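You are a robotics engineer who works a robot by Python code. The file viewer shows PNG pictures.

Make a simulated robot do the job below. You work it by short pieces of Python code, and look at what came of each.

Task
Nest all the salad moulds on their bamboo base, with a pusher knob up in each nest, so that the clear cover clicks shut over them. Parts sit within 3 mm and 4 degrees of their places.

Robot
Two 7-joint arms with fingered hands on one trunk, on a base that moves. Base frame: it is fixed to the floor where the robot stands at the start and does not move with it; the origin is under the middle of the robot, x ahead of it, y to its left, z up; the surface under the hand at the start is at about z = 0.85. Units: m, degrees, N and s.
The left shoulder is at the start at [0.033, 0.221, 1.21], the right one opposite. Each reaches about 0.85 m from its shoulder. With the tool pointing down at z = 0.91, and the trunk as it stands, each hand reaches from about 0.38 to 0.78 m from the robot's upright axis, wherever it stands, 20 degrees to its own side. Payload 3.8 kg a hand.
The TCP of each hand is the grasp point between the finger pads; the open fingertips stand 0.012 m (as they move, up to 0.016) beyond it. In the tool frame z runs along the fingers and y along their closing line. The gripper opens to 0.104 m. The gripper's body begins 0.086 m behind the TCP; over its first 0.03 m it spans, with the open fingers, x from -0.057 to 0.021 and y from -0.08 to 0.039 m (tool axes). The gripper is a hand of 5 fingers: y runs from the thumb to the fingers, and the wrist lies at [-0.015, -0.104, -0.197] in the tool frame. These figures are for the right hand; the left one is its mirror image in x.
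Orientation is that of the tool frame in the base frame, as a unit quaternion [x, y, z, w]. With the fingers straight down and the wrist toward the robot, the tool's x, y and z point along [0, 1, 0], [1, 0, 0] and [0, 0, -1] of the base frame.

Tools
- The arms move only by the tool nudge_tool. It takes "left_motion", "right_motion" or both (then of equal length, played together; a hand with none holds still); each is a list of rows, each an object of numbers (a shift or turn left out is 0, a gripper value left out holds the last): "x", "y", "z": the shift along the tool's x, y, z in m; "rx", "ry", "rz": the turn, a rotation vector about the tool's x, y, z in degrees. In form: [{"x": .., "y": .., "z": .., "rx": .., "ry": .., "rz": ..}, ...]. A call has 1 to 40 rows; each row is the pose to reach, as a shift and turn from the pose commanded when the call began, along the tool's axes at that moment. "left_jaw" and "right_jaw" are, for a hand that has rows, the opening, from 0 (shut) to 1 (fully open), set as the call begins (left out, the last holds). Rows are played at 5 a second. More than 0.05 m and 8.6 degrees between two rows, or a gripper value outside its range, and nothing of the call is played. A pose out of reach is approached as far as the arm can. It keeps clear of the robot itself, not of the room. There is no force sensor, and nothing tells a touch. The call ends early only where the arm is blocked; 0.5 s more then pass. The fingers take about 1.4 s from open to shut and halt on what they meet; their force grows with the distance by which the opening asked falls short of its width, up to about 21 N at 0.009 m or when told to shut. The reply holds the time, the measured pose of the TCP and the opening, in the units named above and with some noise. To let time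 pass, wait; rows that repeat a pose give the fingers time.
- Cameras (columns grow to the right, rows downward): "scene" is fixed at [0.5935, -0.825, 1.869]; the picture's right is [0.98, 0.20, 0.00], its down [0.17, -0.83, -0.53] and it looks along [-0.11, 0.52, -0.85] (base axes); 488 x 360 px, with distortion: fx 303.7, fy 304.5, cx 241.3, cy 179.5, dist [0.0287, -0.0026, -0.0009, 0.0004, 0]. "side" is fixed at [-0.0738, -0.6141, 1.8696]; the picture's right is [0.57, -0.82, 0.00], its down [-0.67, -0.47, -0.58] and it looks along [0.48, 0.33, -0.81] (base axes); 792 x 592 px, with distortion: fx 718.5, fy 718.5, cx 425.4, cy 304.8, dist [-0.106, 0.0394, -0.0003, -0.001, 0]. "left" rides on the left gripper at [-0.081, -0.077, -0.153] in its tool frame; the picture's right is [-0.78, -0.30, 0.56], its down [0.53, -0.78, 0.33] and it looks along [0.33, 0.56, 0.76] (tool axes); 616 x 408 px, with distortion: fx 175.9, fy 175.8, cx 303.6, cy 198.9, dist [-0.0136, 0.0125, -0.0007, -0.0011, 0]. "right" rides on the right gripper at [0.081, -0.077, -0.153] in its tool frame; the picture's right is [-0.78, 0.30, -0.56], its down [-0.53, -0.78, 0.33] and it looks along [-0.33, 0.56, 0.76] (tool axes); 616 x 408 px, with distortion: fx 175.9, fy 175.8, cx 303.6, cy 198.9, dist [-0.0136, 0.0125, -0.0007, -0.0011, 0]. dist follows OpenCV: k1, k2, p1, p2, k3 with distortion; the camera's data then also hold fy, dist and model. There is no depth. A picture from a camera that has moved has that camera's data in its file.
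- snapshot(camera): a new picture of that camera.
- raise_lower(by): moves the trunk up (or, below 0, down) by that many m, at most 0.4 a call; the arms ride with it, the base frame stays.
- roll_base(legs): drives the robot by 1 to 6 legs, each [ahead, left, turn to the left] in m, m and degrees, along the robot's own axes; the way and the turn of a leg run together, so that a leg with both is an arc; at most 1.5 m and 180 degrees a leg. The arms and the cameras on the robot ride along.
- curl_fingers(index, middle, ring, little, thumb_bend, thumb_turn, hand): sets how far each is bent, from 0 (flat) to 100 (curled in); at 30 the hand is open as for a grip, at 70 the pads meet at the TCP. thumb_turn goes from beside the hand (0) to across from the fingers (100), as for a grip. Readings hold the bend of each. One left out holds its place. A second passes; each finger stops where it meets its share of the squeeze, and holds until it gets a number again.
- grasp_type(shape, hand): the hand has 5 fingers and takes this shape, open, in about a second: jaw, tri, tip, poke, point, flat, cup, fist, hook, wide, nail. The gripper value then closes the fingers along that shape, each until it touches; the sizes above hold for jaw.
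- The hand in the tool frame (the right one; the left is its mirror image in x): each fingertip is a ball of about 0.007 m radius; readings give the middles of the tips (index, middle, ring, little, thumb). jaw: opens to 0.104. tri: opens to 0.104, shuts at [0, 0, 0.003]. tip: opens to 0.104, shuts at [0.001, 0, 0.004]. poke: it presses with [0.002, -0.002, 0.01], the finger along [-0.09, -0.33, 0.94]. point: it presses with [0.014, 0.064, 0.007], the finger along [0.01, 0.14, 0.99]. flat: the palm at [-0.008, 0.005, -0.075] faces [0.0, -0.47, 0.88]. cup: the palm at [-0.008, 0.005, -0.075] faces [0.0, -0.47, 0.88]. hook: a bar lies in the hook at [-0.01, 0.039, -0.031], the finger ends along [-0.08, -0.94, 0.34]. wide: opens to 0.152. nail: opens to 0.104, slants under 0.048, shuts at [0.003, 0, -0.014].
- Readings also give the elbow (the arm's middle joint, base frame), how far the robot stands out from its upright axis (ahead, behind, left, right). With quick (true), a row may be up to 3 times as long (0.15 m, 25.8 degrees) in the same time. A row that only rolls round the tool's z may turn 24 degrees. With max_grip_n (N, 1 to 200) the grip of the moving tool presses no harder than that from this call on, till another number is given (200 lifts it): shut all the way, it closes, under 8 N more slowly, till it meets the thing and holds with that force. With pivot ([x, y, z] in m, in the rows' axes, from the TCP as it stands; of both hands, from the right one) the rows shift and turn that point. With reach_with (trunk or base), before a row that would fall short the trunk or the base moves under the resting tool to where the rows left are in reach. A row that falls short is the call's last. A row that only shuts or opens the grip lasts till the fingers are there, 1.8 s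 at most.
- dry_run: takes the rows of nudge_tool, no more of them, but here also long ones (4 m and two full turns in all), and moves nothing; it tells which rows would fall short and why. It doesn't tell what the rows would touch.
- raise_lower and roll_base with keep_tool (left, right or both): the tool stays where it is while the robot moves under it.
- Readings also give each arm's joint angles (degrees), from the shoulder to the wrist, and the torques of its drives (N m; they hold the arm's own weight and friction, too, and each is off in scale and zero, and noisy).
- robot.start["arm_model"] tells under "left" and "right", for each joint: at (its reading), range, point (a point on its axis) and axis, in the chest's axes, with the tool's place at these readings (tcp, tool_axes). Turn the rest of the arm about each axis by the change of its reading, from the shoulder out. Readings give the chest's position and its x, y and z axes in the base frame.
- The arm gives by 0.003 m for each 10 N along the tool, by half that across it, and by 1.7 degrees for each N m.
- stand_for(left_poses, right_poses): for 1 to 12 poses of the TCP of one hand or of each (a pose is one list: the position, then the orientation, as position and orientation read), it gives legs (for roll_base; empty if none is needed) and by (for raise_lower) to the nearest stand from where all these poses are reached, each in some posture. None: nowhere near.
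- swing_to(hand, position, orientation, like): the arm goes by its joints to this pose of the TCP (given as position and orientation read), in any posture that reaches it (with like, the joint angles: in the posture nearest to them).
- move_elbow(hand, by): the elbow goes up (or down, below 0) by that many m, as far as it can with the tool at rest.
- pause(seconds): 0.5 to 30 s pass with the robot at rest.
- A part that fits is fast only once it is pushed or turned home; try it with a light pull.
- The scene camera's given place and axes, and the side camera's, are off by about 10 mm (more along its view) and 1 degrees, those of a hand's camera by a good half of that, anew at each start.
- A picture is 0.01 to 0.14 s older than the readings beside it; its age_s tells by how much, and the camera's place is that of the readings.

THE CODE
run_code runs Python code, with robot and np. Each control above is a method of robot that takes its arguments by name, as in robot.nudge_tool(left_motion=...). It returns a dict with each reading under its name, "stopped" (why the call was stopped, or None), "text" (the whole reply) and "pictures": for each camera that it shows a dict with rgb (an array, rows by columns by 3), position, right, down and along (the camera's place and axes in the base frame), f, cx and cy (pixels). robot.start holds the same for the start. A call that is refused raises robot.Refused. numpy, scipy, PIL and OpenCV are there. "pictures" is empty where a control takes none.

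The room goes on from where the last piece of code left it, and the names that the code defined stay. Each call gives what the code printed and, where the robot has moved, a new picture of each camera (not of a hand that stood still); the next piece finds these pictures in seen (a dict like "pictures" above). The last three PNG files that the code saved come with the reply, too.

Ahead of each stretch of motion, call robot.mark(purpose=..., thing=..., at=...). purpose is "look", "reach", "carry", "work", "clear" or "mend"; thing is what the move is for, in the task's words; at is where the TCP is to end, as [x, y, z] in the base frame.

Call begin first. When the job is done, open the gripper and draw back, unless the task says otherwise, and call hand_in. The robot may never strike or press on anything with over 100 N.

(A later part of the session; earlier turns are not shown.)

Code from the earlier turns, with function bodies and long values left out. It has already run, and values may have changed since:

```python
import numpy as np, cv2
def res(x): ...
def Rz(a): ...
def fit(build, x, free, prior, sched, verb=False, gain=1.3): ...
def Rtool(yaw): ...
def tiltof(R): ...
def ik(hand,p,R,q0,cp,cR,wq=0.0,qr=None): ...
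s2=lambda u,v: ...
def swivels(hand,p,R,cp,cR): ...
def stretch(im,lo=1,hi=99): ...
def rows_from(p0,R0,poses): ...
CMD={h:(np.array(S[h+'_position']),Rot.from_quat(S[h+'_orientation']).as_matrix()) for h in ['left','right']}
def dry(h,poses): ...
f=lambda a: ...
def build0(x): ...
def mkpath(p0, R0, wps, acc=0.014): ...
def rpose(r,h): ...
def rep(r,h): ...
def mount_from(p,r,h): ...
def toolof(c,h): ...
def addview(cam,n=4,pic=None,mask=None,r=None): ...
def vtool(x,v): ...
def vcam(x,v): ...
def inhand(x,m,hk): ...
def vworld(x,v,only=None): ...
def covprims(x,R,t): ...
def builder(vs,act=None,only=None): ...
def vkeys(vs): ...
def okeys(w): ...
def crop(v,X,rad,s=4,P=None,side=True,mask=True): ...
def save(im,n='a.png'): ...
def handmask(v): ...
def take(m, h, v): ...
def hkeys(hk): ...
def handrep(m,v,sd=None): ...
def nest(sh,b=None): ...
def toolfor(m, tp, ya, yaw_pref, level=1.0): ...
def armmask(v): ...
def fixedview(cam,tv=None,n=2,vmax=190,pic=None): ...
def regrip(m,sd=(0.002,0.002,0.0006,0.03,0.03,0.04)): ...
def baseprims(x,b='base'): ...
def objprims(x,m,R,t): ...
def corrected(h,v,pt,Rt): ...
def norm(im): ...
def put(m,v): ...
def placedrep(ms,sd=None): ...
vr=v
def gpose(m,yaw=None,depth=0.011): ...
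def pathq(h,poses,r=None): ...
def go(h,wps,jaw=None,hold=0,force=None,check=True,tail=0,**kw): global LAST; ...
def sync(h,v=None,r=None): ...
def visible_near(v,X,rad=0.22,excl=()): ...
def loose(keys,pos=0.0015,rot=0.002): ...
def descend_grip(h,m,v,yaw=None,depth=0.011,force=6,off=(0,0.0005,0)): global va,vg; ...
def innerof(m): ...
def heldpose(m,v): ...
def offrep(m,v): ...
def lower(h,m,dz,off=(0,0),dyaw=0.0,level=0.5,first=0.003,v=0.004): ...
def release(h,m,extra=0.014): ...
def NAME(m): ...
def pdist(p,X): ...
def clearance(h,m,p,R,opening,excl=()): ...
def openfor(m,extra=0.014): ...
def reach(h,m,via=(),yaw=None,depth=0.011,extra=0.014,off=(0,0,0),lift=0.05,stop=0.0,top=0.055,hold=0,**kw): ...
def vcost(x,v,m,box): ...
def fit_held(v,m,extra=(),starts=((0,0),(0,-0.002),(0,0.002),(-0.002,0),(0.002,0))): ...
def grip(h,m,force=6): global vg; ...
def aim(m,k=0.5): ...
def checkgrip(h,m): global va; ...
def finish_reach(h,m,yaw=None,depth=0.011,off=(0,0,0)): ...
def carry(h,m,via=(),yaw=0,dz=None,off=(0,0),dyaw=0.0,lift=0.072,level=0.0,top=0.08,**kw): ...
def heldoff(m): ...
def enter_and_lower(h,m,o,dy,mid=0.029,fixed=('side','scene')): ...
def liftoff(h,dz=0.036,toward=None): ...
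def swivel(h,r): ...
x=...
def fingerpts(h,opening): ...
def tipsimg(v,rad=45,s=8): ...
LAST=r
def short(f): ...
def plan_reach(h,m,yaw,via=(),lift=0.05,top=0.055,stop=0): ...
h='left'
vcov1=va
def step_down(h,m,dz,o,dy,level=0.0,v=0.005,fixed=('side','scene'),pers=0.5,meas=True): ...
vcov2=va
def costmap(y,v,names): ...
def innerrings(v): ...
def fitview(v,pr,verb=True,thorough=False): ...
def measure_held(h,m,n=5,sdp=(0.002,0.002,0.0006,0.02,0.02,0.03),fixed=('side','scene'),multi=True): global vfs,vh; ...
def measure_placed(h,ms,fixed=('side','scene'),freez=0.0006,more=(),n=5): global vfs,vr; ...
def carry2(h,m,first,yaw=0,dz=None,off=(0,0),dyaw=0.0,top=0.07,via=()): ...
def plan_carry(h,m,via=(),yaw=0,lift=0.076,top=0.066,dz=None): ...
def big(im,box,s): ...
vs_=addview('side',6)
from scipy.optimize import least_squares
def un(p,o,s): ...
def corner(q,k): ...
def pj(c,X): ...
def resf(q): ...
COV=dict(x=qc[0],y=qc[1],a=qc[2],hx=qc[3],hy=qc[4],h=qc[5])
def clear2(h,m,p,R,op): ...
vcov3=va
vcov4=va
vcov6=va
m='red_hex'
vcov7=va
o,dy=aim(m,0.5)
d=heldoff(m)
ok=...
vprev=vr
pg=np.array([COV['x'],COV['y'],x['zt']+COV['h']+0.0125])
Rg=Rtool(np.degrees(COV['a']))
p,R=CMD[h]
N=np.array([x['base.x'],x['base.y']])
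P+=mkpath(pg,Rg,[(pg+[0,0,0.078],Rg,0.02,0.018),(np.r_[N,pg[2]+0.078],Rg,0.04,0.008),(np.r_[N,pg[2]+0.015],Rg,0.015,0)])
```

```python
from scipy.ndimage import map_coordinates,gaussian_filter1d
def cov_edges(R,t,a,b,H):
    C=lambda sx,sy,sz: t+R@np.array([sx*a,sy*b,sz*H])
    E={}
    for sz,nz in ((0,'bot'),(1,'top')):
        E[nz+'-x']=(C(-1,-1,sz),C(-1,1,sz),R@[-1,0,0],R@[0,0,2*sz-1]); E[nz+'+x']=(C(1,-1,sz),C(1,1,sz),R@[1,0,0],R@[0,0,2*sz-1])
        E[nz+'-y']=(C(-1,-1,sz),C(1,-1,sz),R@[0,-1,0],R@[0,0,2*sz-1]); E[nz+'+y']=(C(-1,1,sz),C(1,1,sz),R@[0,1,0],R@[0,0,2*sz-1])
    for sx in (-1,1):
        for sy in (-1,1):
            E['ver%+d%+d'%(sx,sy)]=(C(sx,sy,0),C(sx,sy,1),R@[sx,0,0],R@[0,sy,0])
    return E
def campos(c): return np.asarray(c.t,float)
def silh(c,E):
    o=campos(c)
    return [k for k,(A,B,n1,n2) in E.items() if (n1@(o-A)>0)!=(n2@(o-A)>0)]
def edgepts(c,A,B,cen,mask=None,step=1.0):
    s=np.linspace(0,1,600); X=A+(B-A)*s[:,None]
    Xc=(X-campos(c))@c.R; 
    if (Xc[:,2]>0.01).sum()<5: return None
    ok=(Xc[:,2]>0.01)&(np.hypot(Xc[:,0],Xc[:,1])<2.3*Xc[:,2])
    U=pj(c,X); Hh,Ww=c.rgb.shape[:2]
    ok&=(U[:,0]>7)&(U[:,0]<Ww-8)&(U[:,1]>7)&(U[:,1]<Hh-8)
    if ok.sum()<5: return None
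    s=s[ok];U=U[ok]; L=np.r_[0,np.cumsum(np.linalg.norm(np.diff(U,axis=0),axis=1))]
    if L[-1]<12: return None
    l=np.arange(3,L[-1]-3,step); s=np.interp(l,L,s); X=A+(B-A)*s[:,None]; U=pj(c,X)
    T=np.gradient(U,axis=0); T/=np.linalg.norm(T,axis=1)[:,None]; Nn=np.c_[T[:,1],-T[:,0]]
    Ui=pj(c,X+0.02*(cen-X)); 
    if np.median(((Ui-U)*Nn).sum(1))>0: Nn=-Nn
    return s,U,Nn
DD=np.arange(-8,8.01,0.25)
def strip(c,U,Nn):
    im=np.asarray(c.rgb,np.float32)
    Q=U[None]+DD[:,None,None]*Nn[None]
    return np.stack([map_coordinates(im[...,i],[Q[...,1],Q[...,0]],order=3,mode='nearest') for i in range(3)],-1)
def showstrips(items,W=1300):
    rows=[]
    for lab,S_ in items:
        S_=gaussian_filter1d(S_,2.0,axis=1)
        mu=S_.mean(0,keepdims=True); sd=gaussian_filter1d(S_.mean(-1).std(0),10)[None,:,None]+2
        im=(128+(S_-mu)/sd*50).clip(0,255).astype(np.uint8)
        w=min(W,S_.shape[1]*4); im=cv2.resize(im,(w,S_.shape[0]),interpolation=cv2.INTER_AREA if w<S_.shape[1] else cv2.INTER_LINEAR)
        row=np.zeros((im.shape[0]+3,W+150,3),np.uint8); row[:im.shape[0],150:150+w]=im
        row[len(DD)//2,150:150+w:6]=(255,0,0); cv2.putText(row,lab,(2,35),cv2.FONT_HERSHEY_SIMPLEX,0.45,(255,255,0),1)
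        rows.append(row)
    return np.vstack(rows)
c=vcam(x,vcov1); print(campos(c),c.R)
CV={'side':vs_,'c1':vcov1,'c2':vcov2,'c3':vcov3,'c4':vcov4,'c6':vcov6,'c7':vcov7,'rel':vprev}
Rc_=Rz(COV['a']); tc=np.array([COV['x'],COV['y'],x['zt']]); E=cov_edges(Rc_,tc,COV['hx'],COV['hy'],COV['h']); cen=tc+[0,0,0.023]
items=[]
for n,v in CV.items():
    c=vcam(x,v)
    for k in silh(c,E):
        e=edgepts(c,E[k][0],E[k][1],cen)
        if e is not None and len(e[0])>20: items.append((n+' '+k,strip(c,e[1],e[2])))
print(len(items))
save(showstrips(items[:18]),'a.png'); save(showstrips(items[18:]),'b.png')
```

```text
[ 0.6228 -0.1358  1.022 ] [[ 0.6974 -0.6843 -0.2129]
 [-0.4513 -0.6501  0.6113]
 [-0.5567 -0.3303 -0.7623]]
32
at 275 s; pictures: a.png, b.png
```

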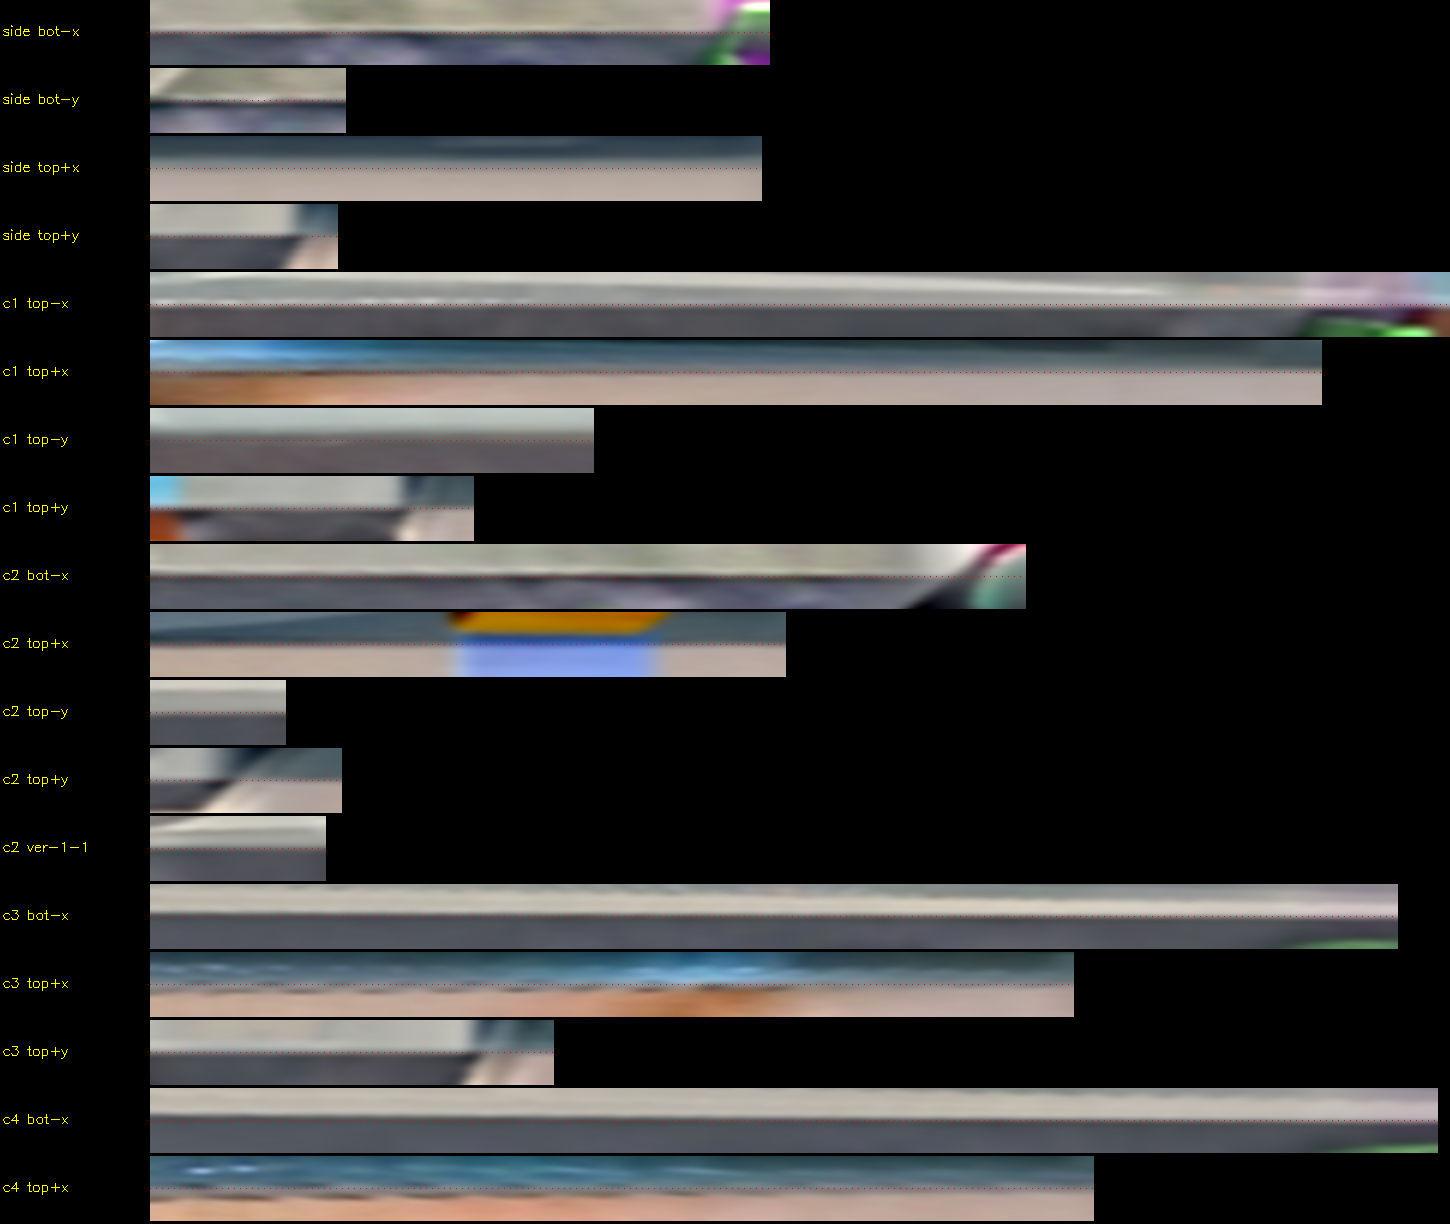

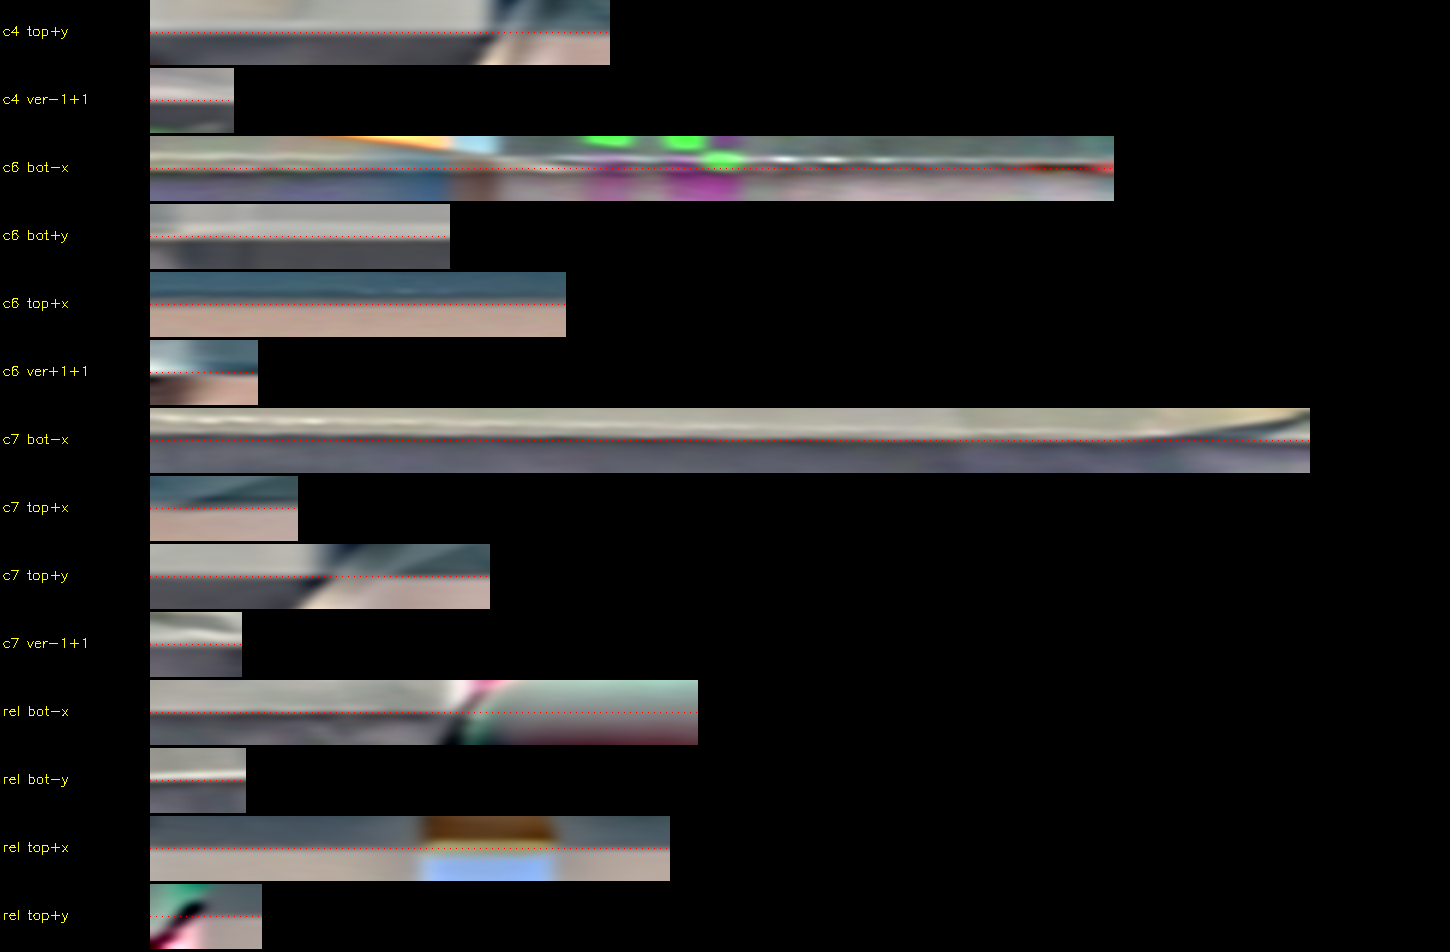

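```python
def findedges(c,E,names,cen,win=2.5,chunk=14,mask=None,thr=2.0,rel=0.35):
    out=[]
    for k in names:
        e=edgepts(c,E[k][0],E[k][1],cen)
        if e is None: continue
        s,U,Nn=e; S_=strip(c,U,Nn); n=max(1,len(s)//chunk)
        for idx in np.array_split(np.arange(len(s)),n):
            if mask is not None and mask[np.round(U[idx,1]).astype(int),np.round(U[idx,0]).astype(int)].any(): continue
            pr=gaussian_filter1d(S_[:,idx].mean(1),1.6,axis=0); g=np.linalg.norm(np.gradient(pr,0.25,axis=0),axis=1)
            ii=[i for i in range(1,len(DD)-1) if abs(DD[i])<=win and g[i]>=g[i-1] and g[i]>g[i+1]]
            if not ii: continue
            gm=max(g[i] for i in ii); ii=[i for i in ii if g[i]>max(thr,rel*gm)]
            if not ii: continue
            i=ii[-1]; d=DD[i]+0.25*0.5*(g[i-1]-g[i+1])/(g[i-1]-2*g[i]+g[i+1])
            j=idx[len(idx)//2]; out.append(dict(k=k,s=s[j],u=U[j]+d*Nn[j],n=Nn[j],d=d,g=g[i]))
    return out
def edgeres(c,E,obs):
    if not obs: return np.zeros(0)
    X=np.array([E[o['k']][0]+(E[o['k']][1]-E[o['k']][0])*o['s'] for o in obs])
    return ((pj(c,X)-np.array([o['u'] for o in obs]))*np.array([o['n'] for o in obs])).sum(1)
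def dil(v,n=7):
    return None if v['mask'] is None else cv2.dilate(v['mask'],np.ones((n,n),np.uint8))
q=np.r_[COV['x'],COV['y'],COV['a'],COV['hx'],COV['hy'],COV['h']]
HV=[n for n in CV if n!='side']
z=np.r_[q,np.zeros(6*len(HV))]
def camsof(z):
    y=dict(x)
    for i,n in enumerate(HV):
        for j,k in enumerate(vkeys([CV[n]])): y[k]=x[k]+z[6+6*i+j]
    return {n:vcam(y,v) for n,v in CV.items()}
def Eof(z): return cov_edges(Rz(z[2]),np.array([z[0],z[1],x['zt']]),z[3],z[4],z[5])
for it in range(2):
    CS=camsof(z); E=Eof(z)
    OB={n:findedges(CS[n],E,[k for k in silh(CS[n],E) if not(n=='side' and k=='top+x')],cen,mask=dil(CV[n]) if n!='side' else None) for n in CV}
    def rf(z):
        CS=camsof(z); E=Eof(z)
        return np.concatenate([edgeres(CS[n],E,OB[n])/0.35 for n in CV]+[z[6:]/np.tile([3e-4]*3+[1e-3]*3,len(HV))])
    s=least_squares(rf,z,loss='cauchy',x_scale=1e-3); z=s.x
    sdz=np.sqrt(np.diag(np.linalg.inv(s.jac.T@s.jac)))
    print(np.round(z[:6]*[1000,1000,57.3,1000,1000,1000],2),np.round(sdz[:6]*[1000,1000,57.3,1000,1000,1000],2))
CS=camsof(z); E=Eof(z)
for n in CV:
    r_=edgeres(CS[n],E,OB[n]); print(n,{k:(round(float(np.median([r for r,o in zip(r_,OB[n]) if o['k']==k])),2),sum(o['k']==k for o in OB[n])) for k in sorted(set(o['k'] for o in OB[n]))})
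zc=z[:6].copy()
save(big(vcam(x,vcov4).rgb,(290,120,450,260),9),'a.png'); save(big(vcam(x,vcov1).rgb,(440,290,580,400),10),'b.png'); save(big(vcam(x,vcov6).rgb,(320,50,480,200),9),'c.png')
```

```text
[675.1   -6.75  -0.73  61.27 169.97  45.76] [0.23 0.26 0.05 0.17 0.27 0.27]
[675.02  -6.77  -0.73  61.2  169.85  45.85] [0.24 0.26 0.05 0.18 0.28 0.27]
side {'bot-x': (0.01, 11), 'bot-y': (-0.36, 3), 'top+y': (0.18, 3), 'ver+1-1': (0.13, 1), 'ver-1+1': (0.41, 1)}
c1 {'top+x': (0.0, 20), 'top+y': (-0.04, 5), 'top-x': (0.02, 25), 'top-y': (-0.06, 8)}
c2 {'bot-x': (0.01, 12), 'top+x': (0.05, 11), 'top+y': (-0.07, 3), 'top-y': (-0.25, 2), 'ver-1-1': (0.18, 3)}
c3 {'bot-x': (0.01, 22), 'top+x': (-0.01, 16), 'top+y': (0.05, 7), 'ver-1+1': (-0.09, 1)}
c4 {'bot-x': (-0.0, 22), 'top+x': (0.01, 16), 'top+y': (0.02, 7)}
c6 {'bot+y': (-0.06, 5), 'bot-x': (-0.01, 17), 'top+x': (-0.04, 7), 'ver+1+1': (0.76, 1)}
c7 {'bot-x': (0.01, 20), 'top+x': (0.16, 2), 'top+y': (0.01, 6), 'ver-1+1': (0.19, 1)}
rel {'bot-x': (-0.06, 4), 'bot-y': (0.09, 1), 'top+x': (0.02, 9), 'ver+1-1': (-0.01, 1)}
at 275 s; pictures: a.png, b.png, c.png
```

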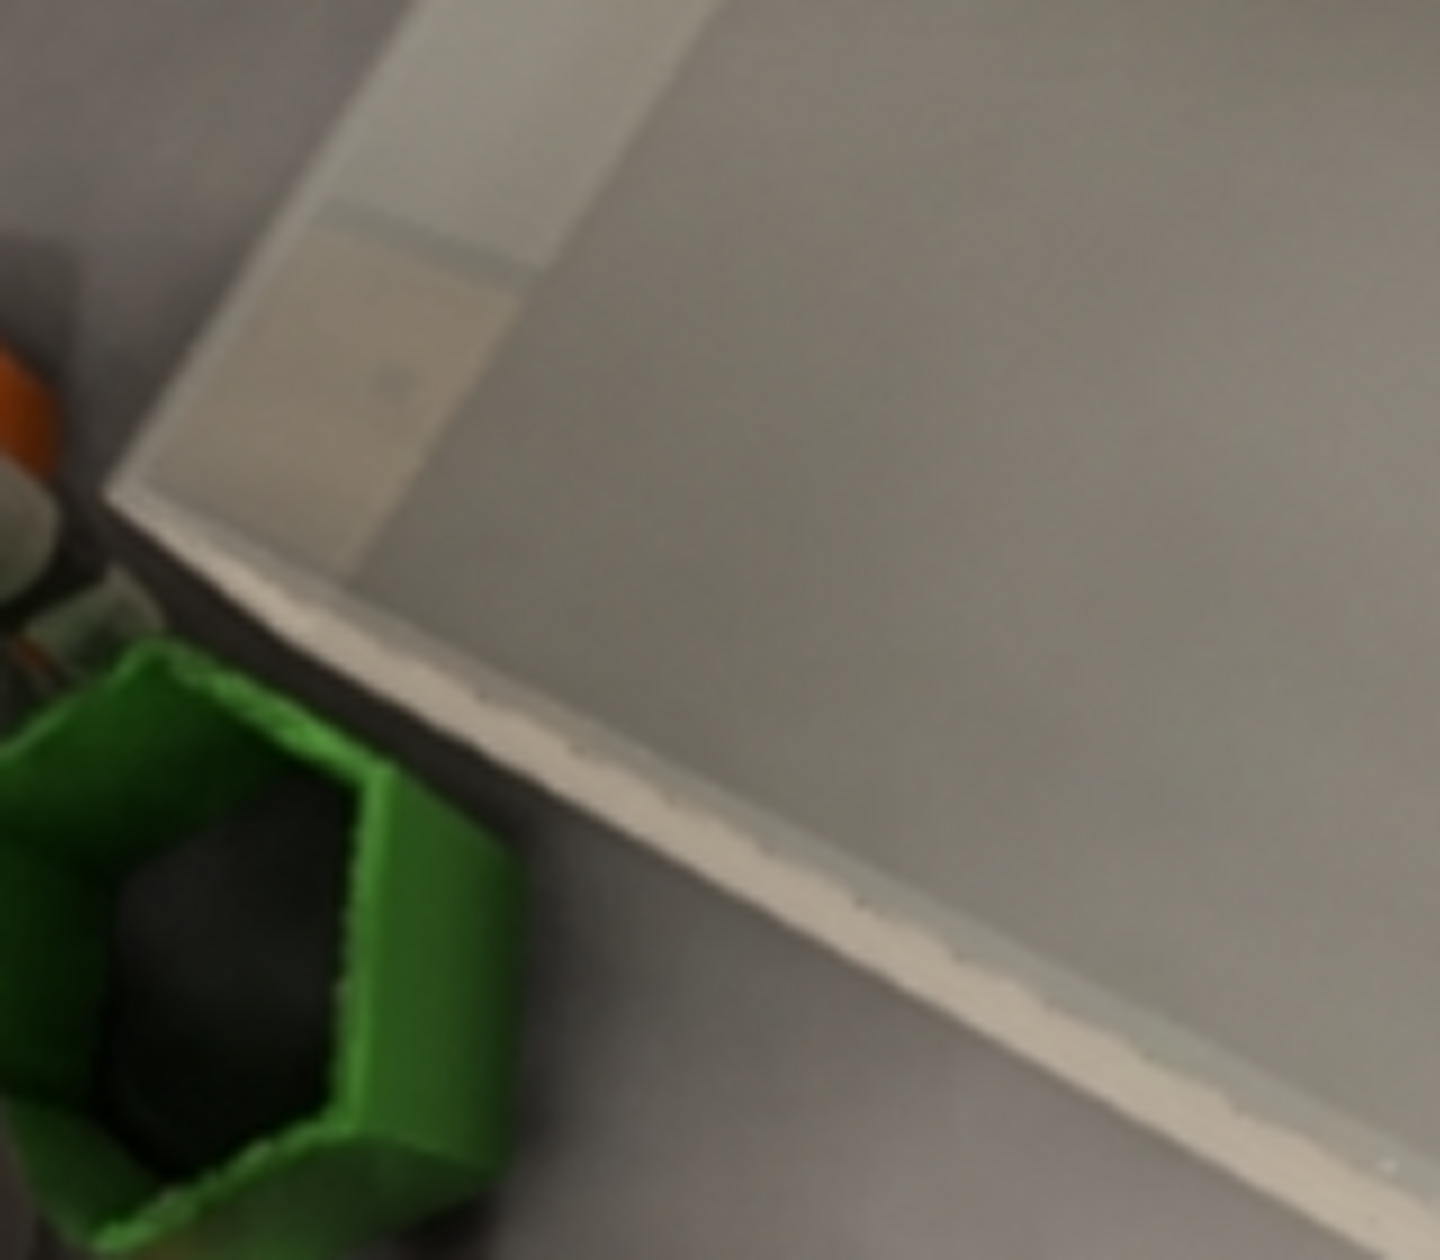

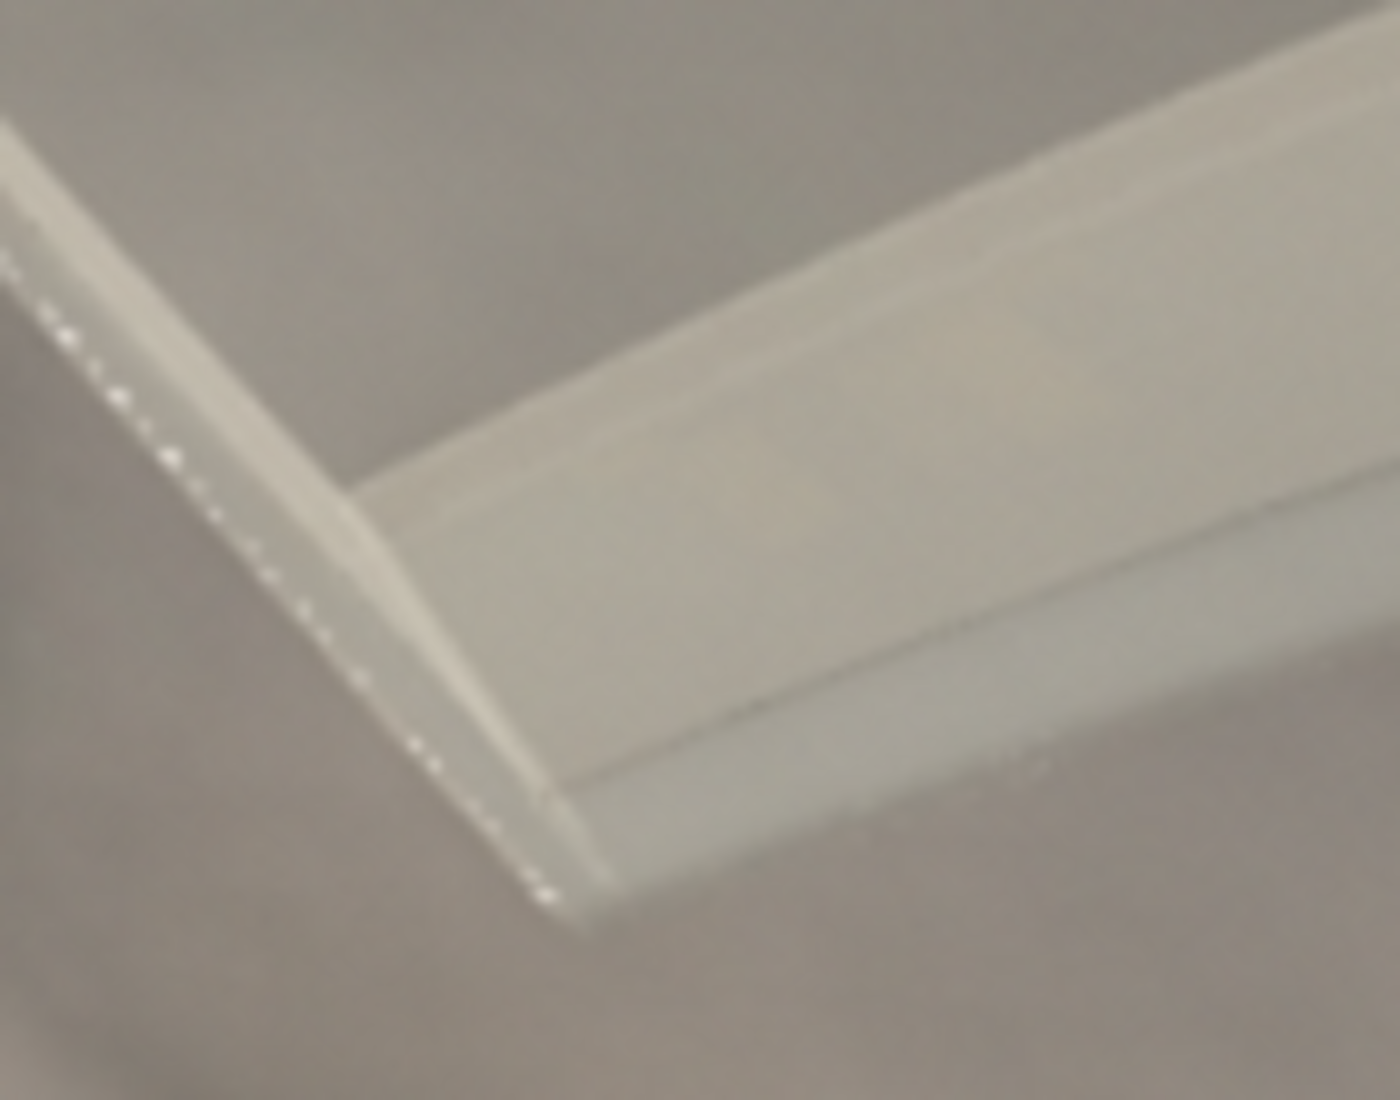

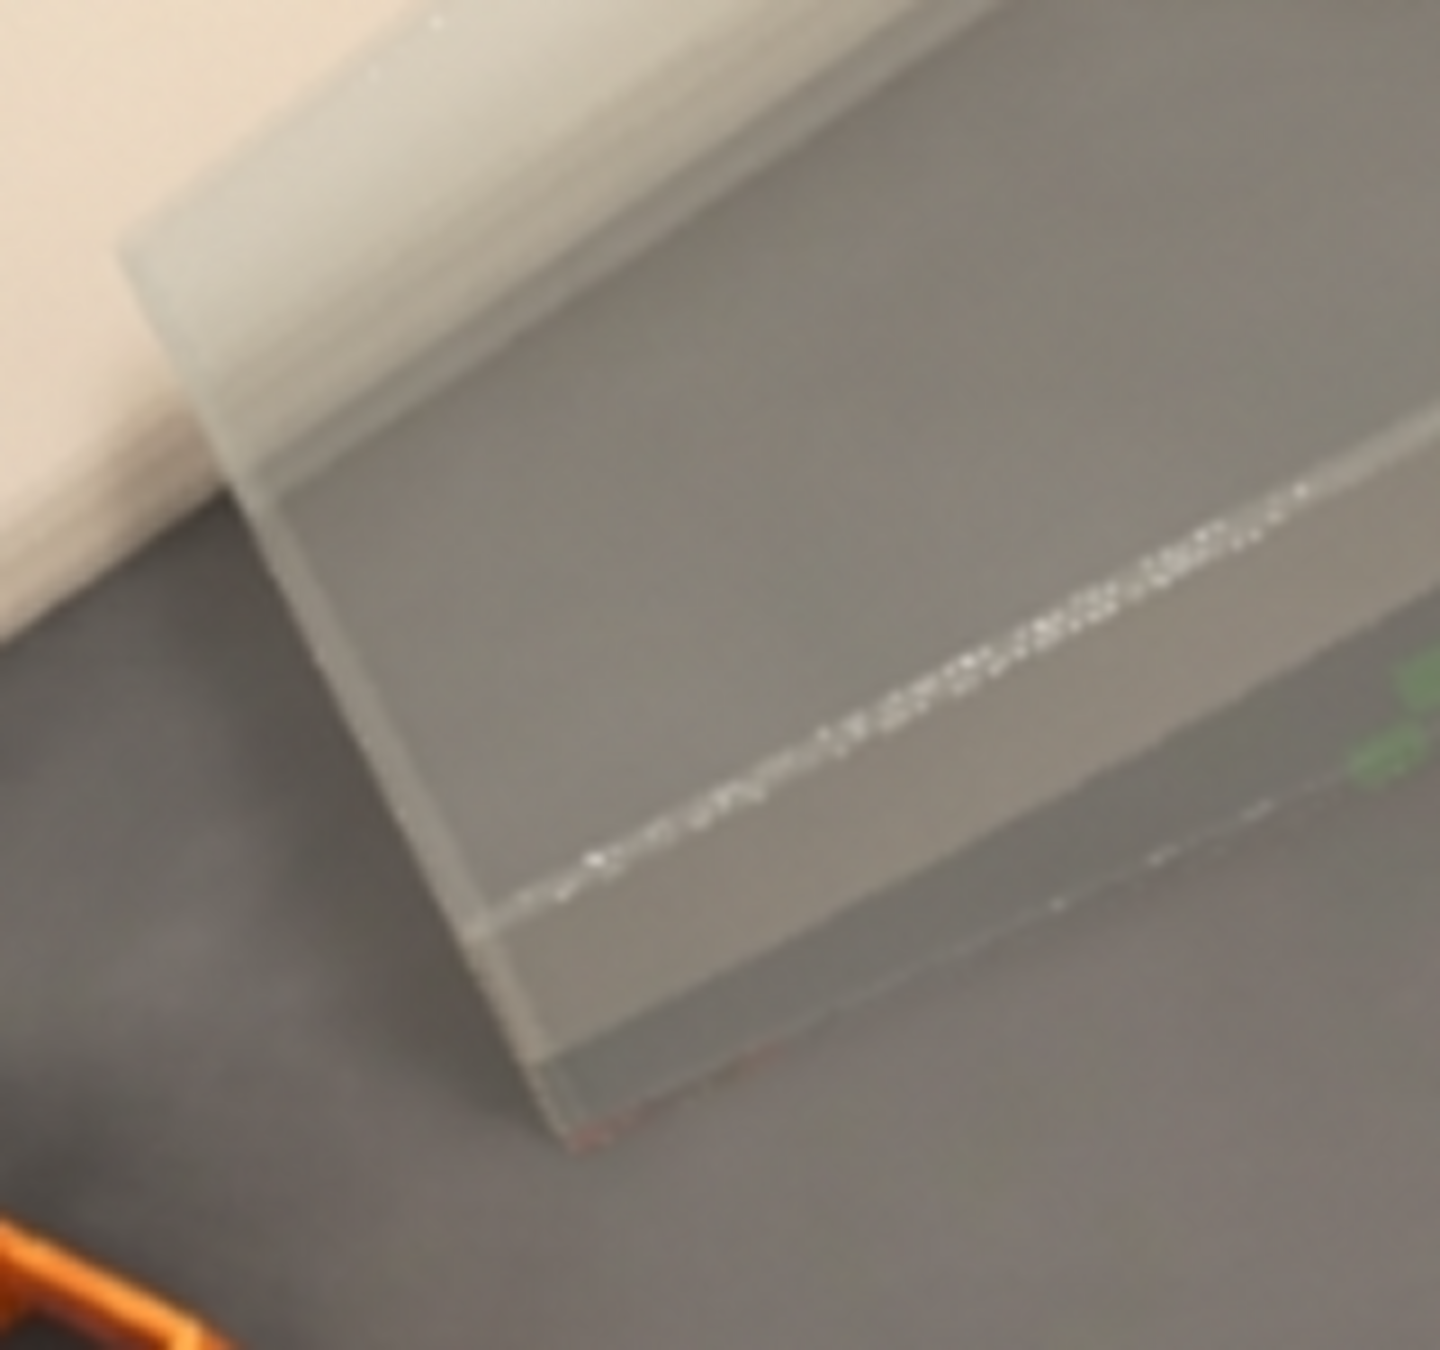

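```python
for n,k in (('c1','bot-y'),('c1','bot-x'),('c4','bot+y'),('c3','bot+y'),('c2','bot-y'),('c7','bot+y'),('c6','top+y'),('c4','top-x'),('c3','top-x')):
    c=CS[n]; t0=0.0028; tp=0.003 if k.startswith('top') else 0
    f=lambda t: cov_edges(Rz(zc[2]),np.array([zc[0],zc[1],x['zt']]),zc[3]-t,zc[4]-t,zc[5]-tp)
    ob=[]
    e=edgepts(c,*f(t0)[k][:2],cen); S_=strip(c,e[1],e[2]); L=S_.shape[1]
    pr=gaussian_filter1d(S_[:,L//5:max(L//5+5,3*L//5)].mean(1),1.6,axis=0); g=np.linalg.norm(np.gradient(pr,0.25,axis=0),axis=1)
    j=int(L*0.4); o_=[dict(k=k,s=e[0][j],u=e[1][j],n=e[2][j])]
    slope=(edgeres(c,f(t0+0.001),o_)-edgeres(c,f(t0),o_))[0]
    pk=[(round(float(t0*1000+DD[i]/slope),2),round(float(g[i]),1)) for i in range(1,len(DD)-1) if g[i]>=g[i-1] and g[i]>g[i+1] and g[i]>2]
    print(n,k,'px/mm',round(slope,2),'thickness candidates',pk)
```

```text
c1 bot-y px/mm -2.78 thickness candidates [(2.35, 26.4), (1.63, 3.1), (0.19, 2.9)]
c1 bot-x px/mm -1.2 thickness candidates [(5.1, 2.2), (3.22, 49.1), (0.08, 29.3), (-3.48, 25.6)]
c4 bot+y px/mm -0.67 thickness candidates [(2.43, 12.8)]
c3 bot+y px/mm -0.64 thickness candidates [(2.41, 14.6)]
c2 bot-y px/mm -1.3 thickness candidates [(5.69, 4.1), (2.61, 36.3), (-1.24, 6.8), (-2.78, 4.8)]
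c7 bot+y px/mm -0.44 thickness candidates [(7.32, 2.4), (2.23, 13.1), (-13.03, 2.2)]
c6 top+y px/mm -1.19 thickness candidates [(3.22, 13.3), (-0.34, 50.6)]
c4 top-x px/mm -1.97 thickness candidates [(3.05, 14.7), (0.13, 10.7)]
c3 top-x px/mm -1.65 thickness candidates [(3.1, 13.4), (0.07, 15.1), (-1.75, 6.2)]
at 275 s; pictures: none, as the robot has not moved
```

```python
COV.update(x=zc[0],y=zc[1],a=zc[2],hx=0.0611,hy=0.170,h=zc[5])
for i,n in enumerate(HV):
    for j,k in enumerate(vkeys([CV[n]])): x[k]=x[k]+z[6+6*i+j]
z[6:]=0
vsd=addview('side',6)
vv=[vsd]+[CV[n] for n in ('c1','c2','c3','c4','c7','rel')]
keep=[v.get('act') for v in vv]
for v in vv: v['act']=['handle']
keys=['cov.x','cov.y','cov.a','hx','hy','hh','hz']
pr={k:(x[k],0.003 if k!='cov.a' else 0.02) for k in keys}
y,sd,info=fit(builder(vv),x,keys,pr,[1.2]*2+[0.6]*2+[0]*6,gain=1.5)
print({k:(round(y[k]*1000,2),round(sd[k]*1000,2)) for k in keys},info)
print('edges',np.round(zc*1000,2))
xs=dict(x); x.update({k:y[k] for k in keys})
Hc=np.array([x['cov.x'],x['cov.y'],x['zt']+0.055])
save(np.vstack([crop(CV['c1'],Hc,50,7),crop(vsd,Hc,25,14)]))
```

```text
{'cov.x': (np.float64(674.94), np.float64(0.05)), 'cov.y': (np.float64(-6.63), np.float64(0.07)), 'cov.a': (np.float64(-16.11), np.float64(1.31)), 'hx': (np.float64(8.73), np.float64(0.03)), 'hy': (np.float64(34.52), np.float64(0.07)), 'hh': (np.float64(16.29), np.float64(0.08)), 'hz': (np.float64(48.21), np.float64(0.08))} [{'handle': (554, 2.1)}, {'handle': (1134, 2.3)}, {'handle': (829, 2.9)}, {'handle': (1531, 3.0)}, {'handle': (1344, 2.7)}, {'handle': (1054, 3.7)}, {'handle': (524, 2.9)}]
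edges [675.02  -6.77 -12.71  61.2  169.85  45.85]
at 278 s; pictures: a.png
```

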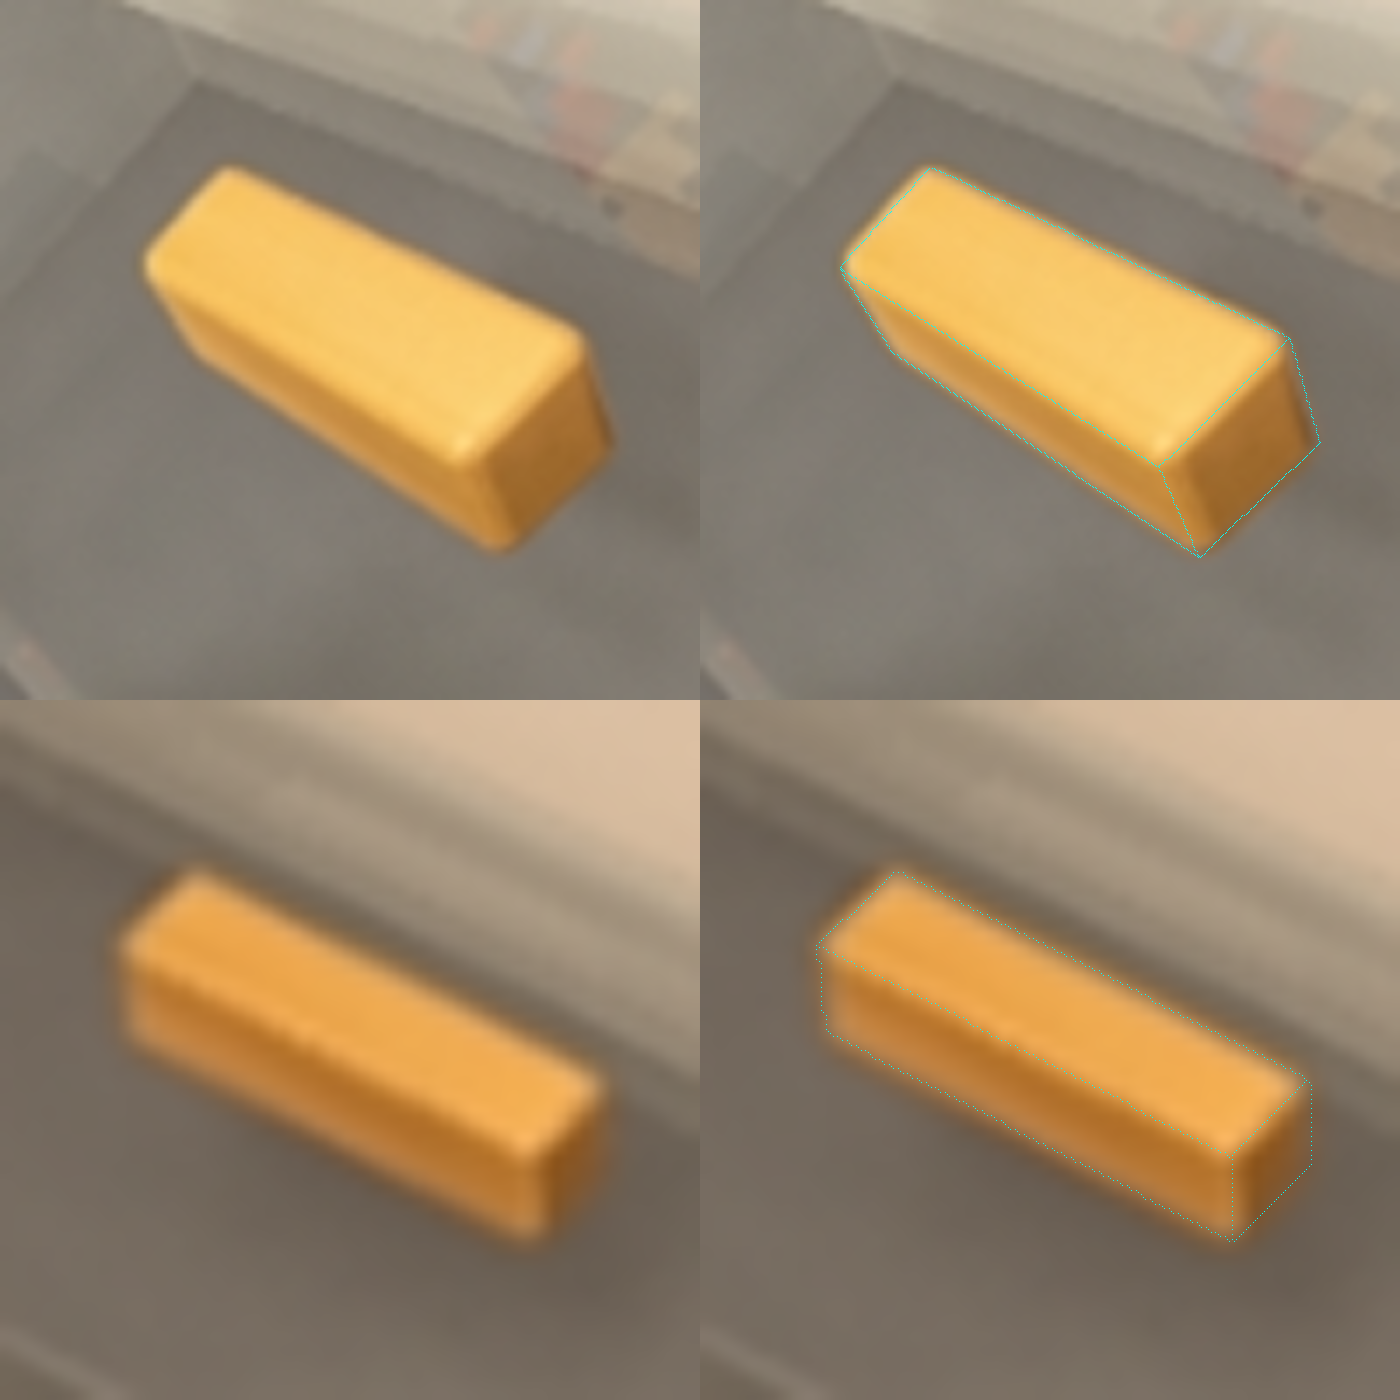

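```python
x['cov.a']=COV['a']; x['cov.x']=0.67498; x['cov.y']=-0.0067
liftoff(h,0.036)
pg=np.array([x['cov.x']-0.0005,x['cov.y'],0.9115]); Rg=Rtool(np.degrees(COV['a']))
robot.mark(purpose='reach',thing='clear cover',at=pg.tolist())
r=go(h,[(pg+[0,0,0.042],Rg,0.047,0.016),(pg,Rg,0.013,0)],jaw=0.036)
print(swivel(h,LAST),LAST['left_fingertips'])
va=addview(h,5); va['vmax']=110; va['mask']=handmask(va)
save(big(vcam(x,va).rgb,(0,0,616,408),2.3),'b.png')
save(crop(va,pg,70,5))
```

```text
t=281.0 left stopped=None p=[ 0.3513 -0.1071  0.9344] yaw=-0.65 tilt=[0. 0.] err_mm=[ 0.8 -0.8 -0.1] err_deg=[-0.    0.02  0.14] w=0.0958 q=[-3, 45, -42, 131, -2, -73, 58] elbow=[0.0493, 0.1681, 1.1333]
t=284.1 left stopped=None p=[ 0.6759 -0.008   0.9107] yaw=-0.73 tilt=[-0.08  0.08] err_mm=[ 1.4 -1.3 -0.8] err_deg=[-0.08  0.08 -0.  ] w=0.0354 q=[44, 20, -38, 50, 29, -47, 17] elbow=[0.2525, 0.0623, 1.1708]
(43.4, 0.105) [[-0.0094, 0.0253, 0.0042], [0.0093, 0.0242, 0.0033], [0.0248, -0.0072, -0.0558], [0.0361, -0.0083, -0.0618], [-0.0003, -0.0256, 0.0031]]
at 284 s; pictures: scene, left, side, b.png, a.png
```

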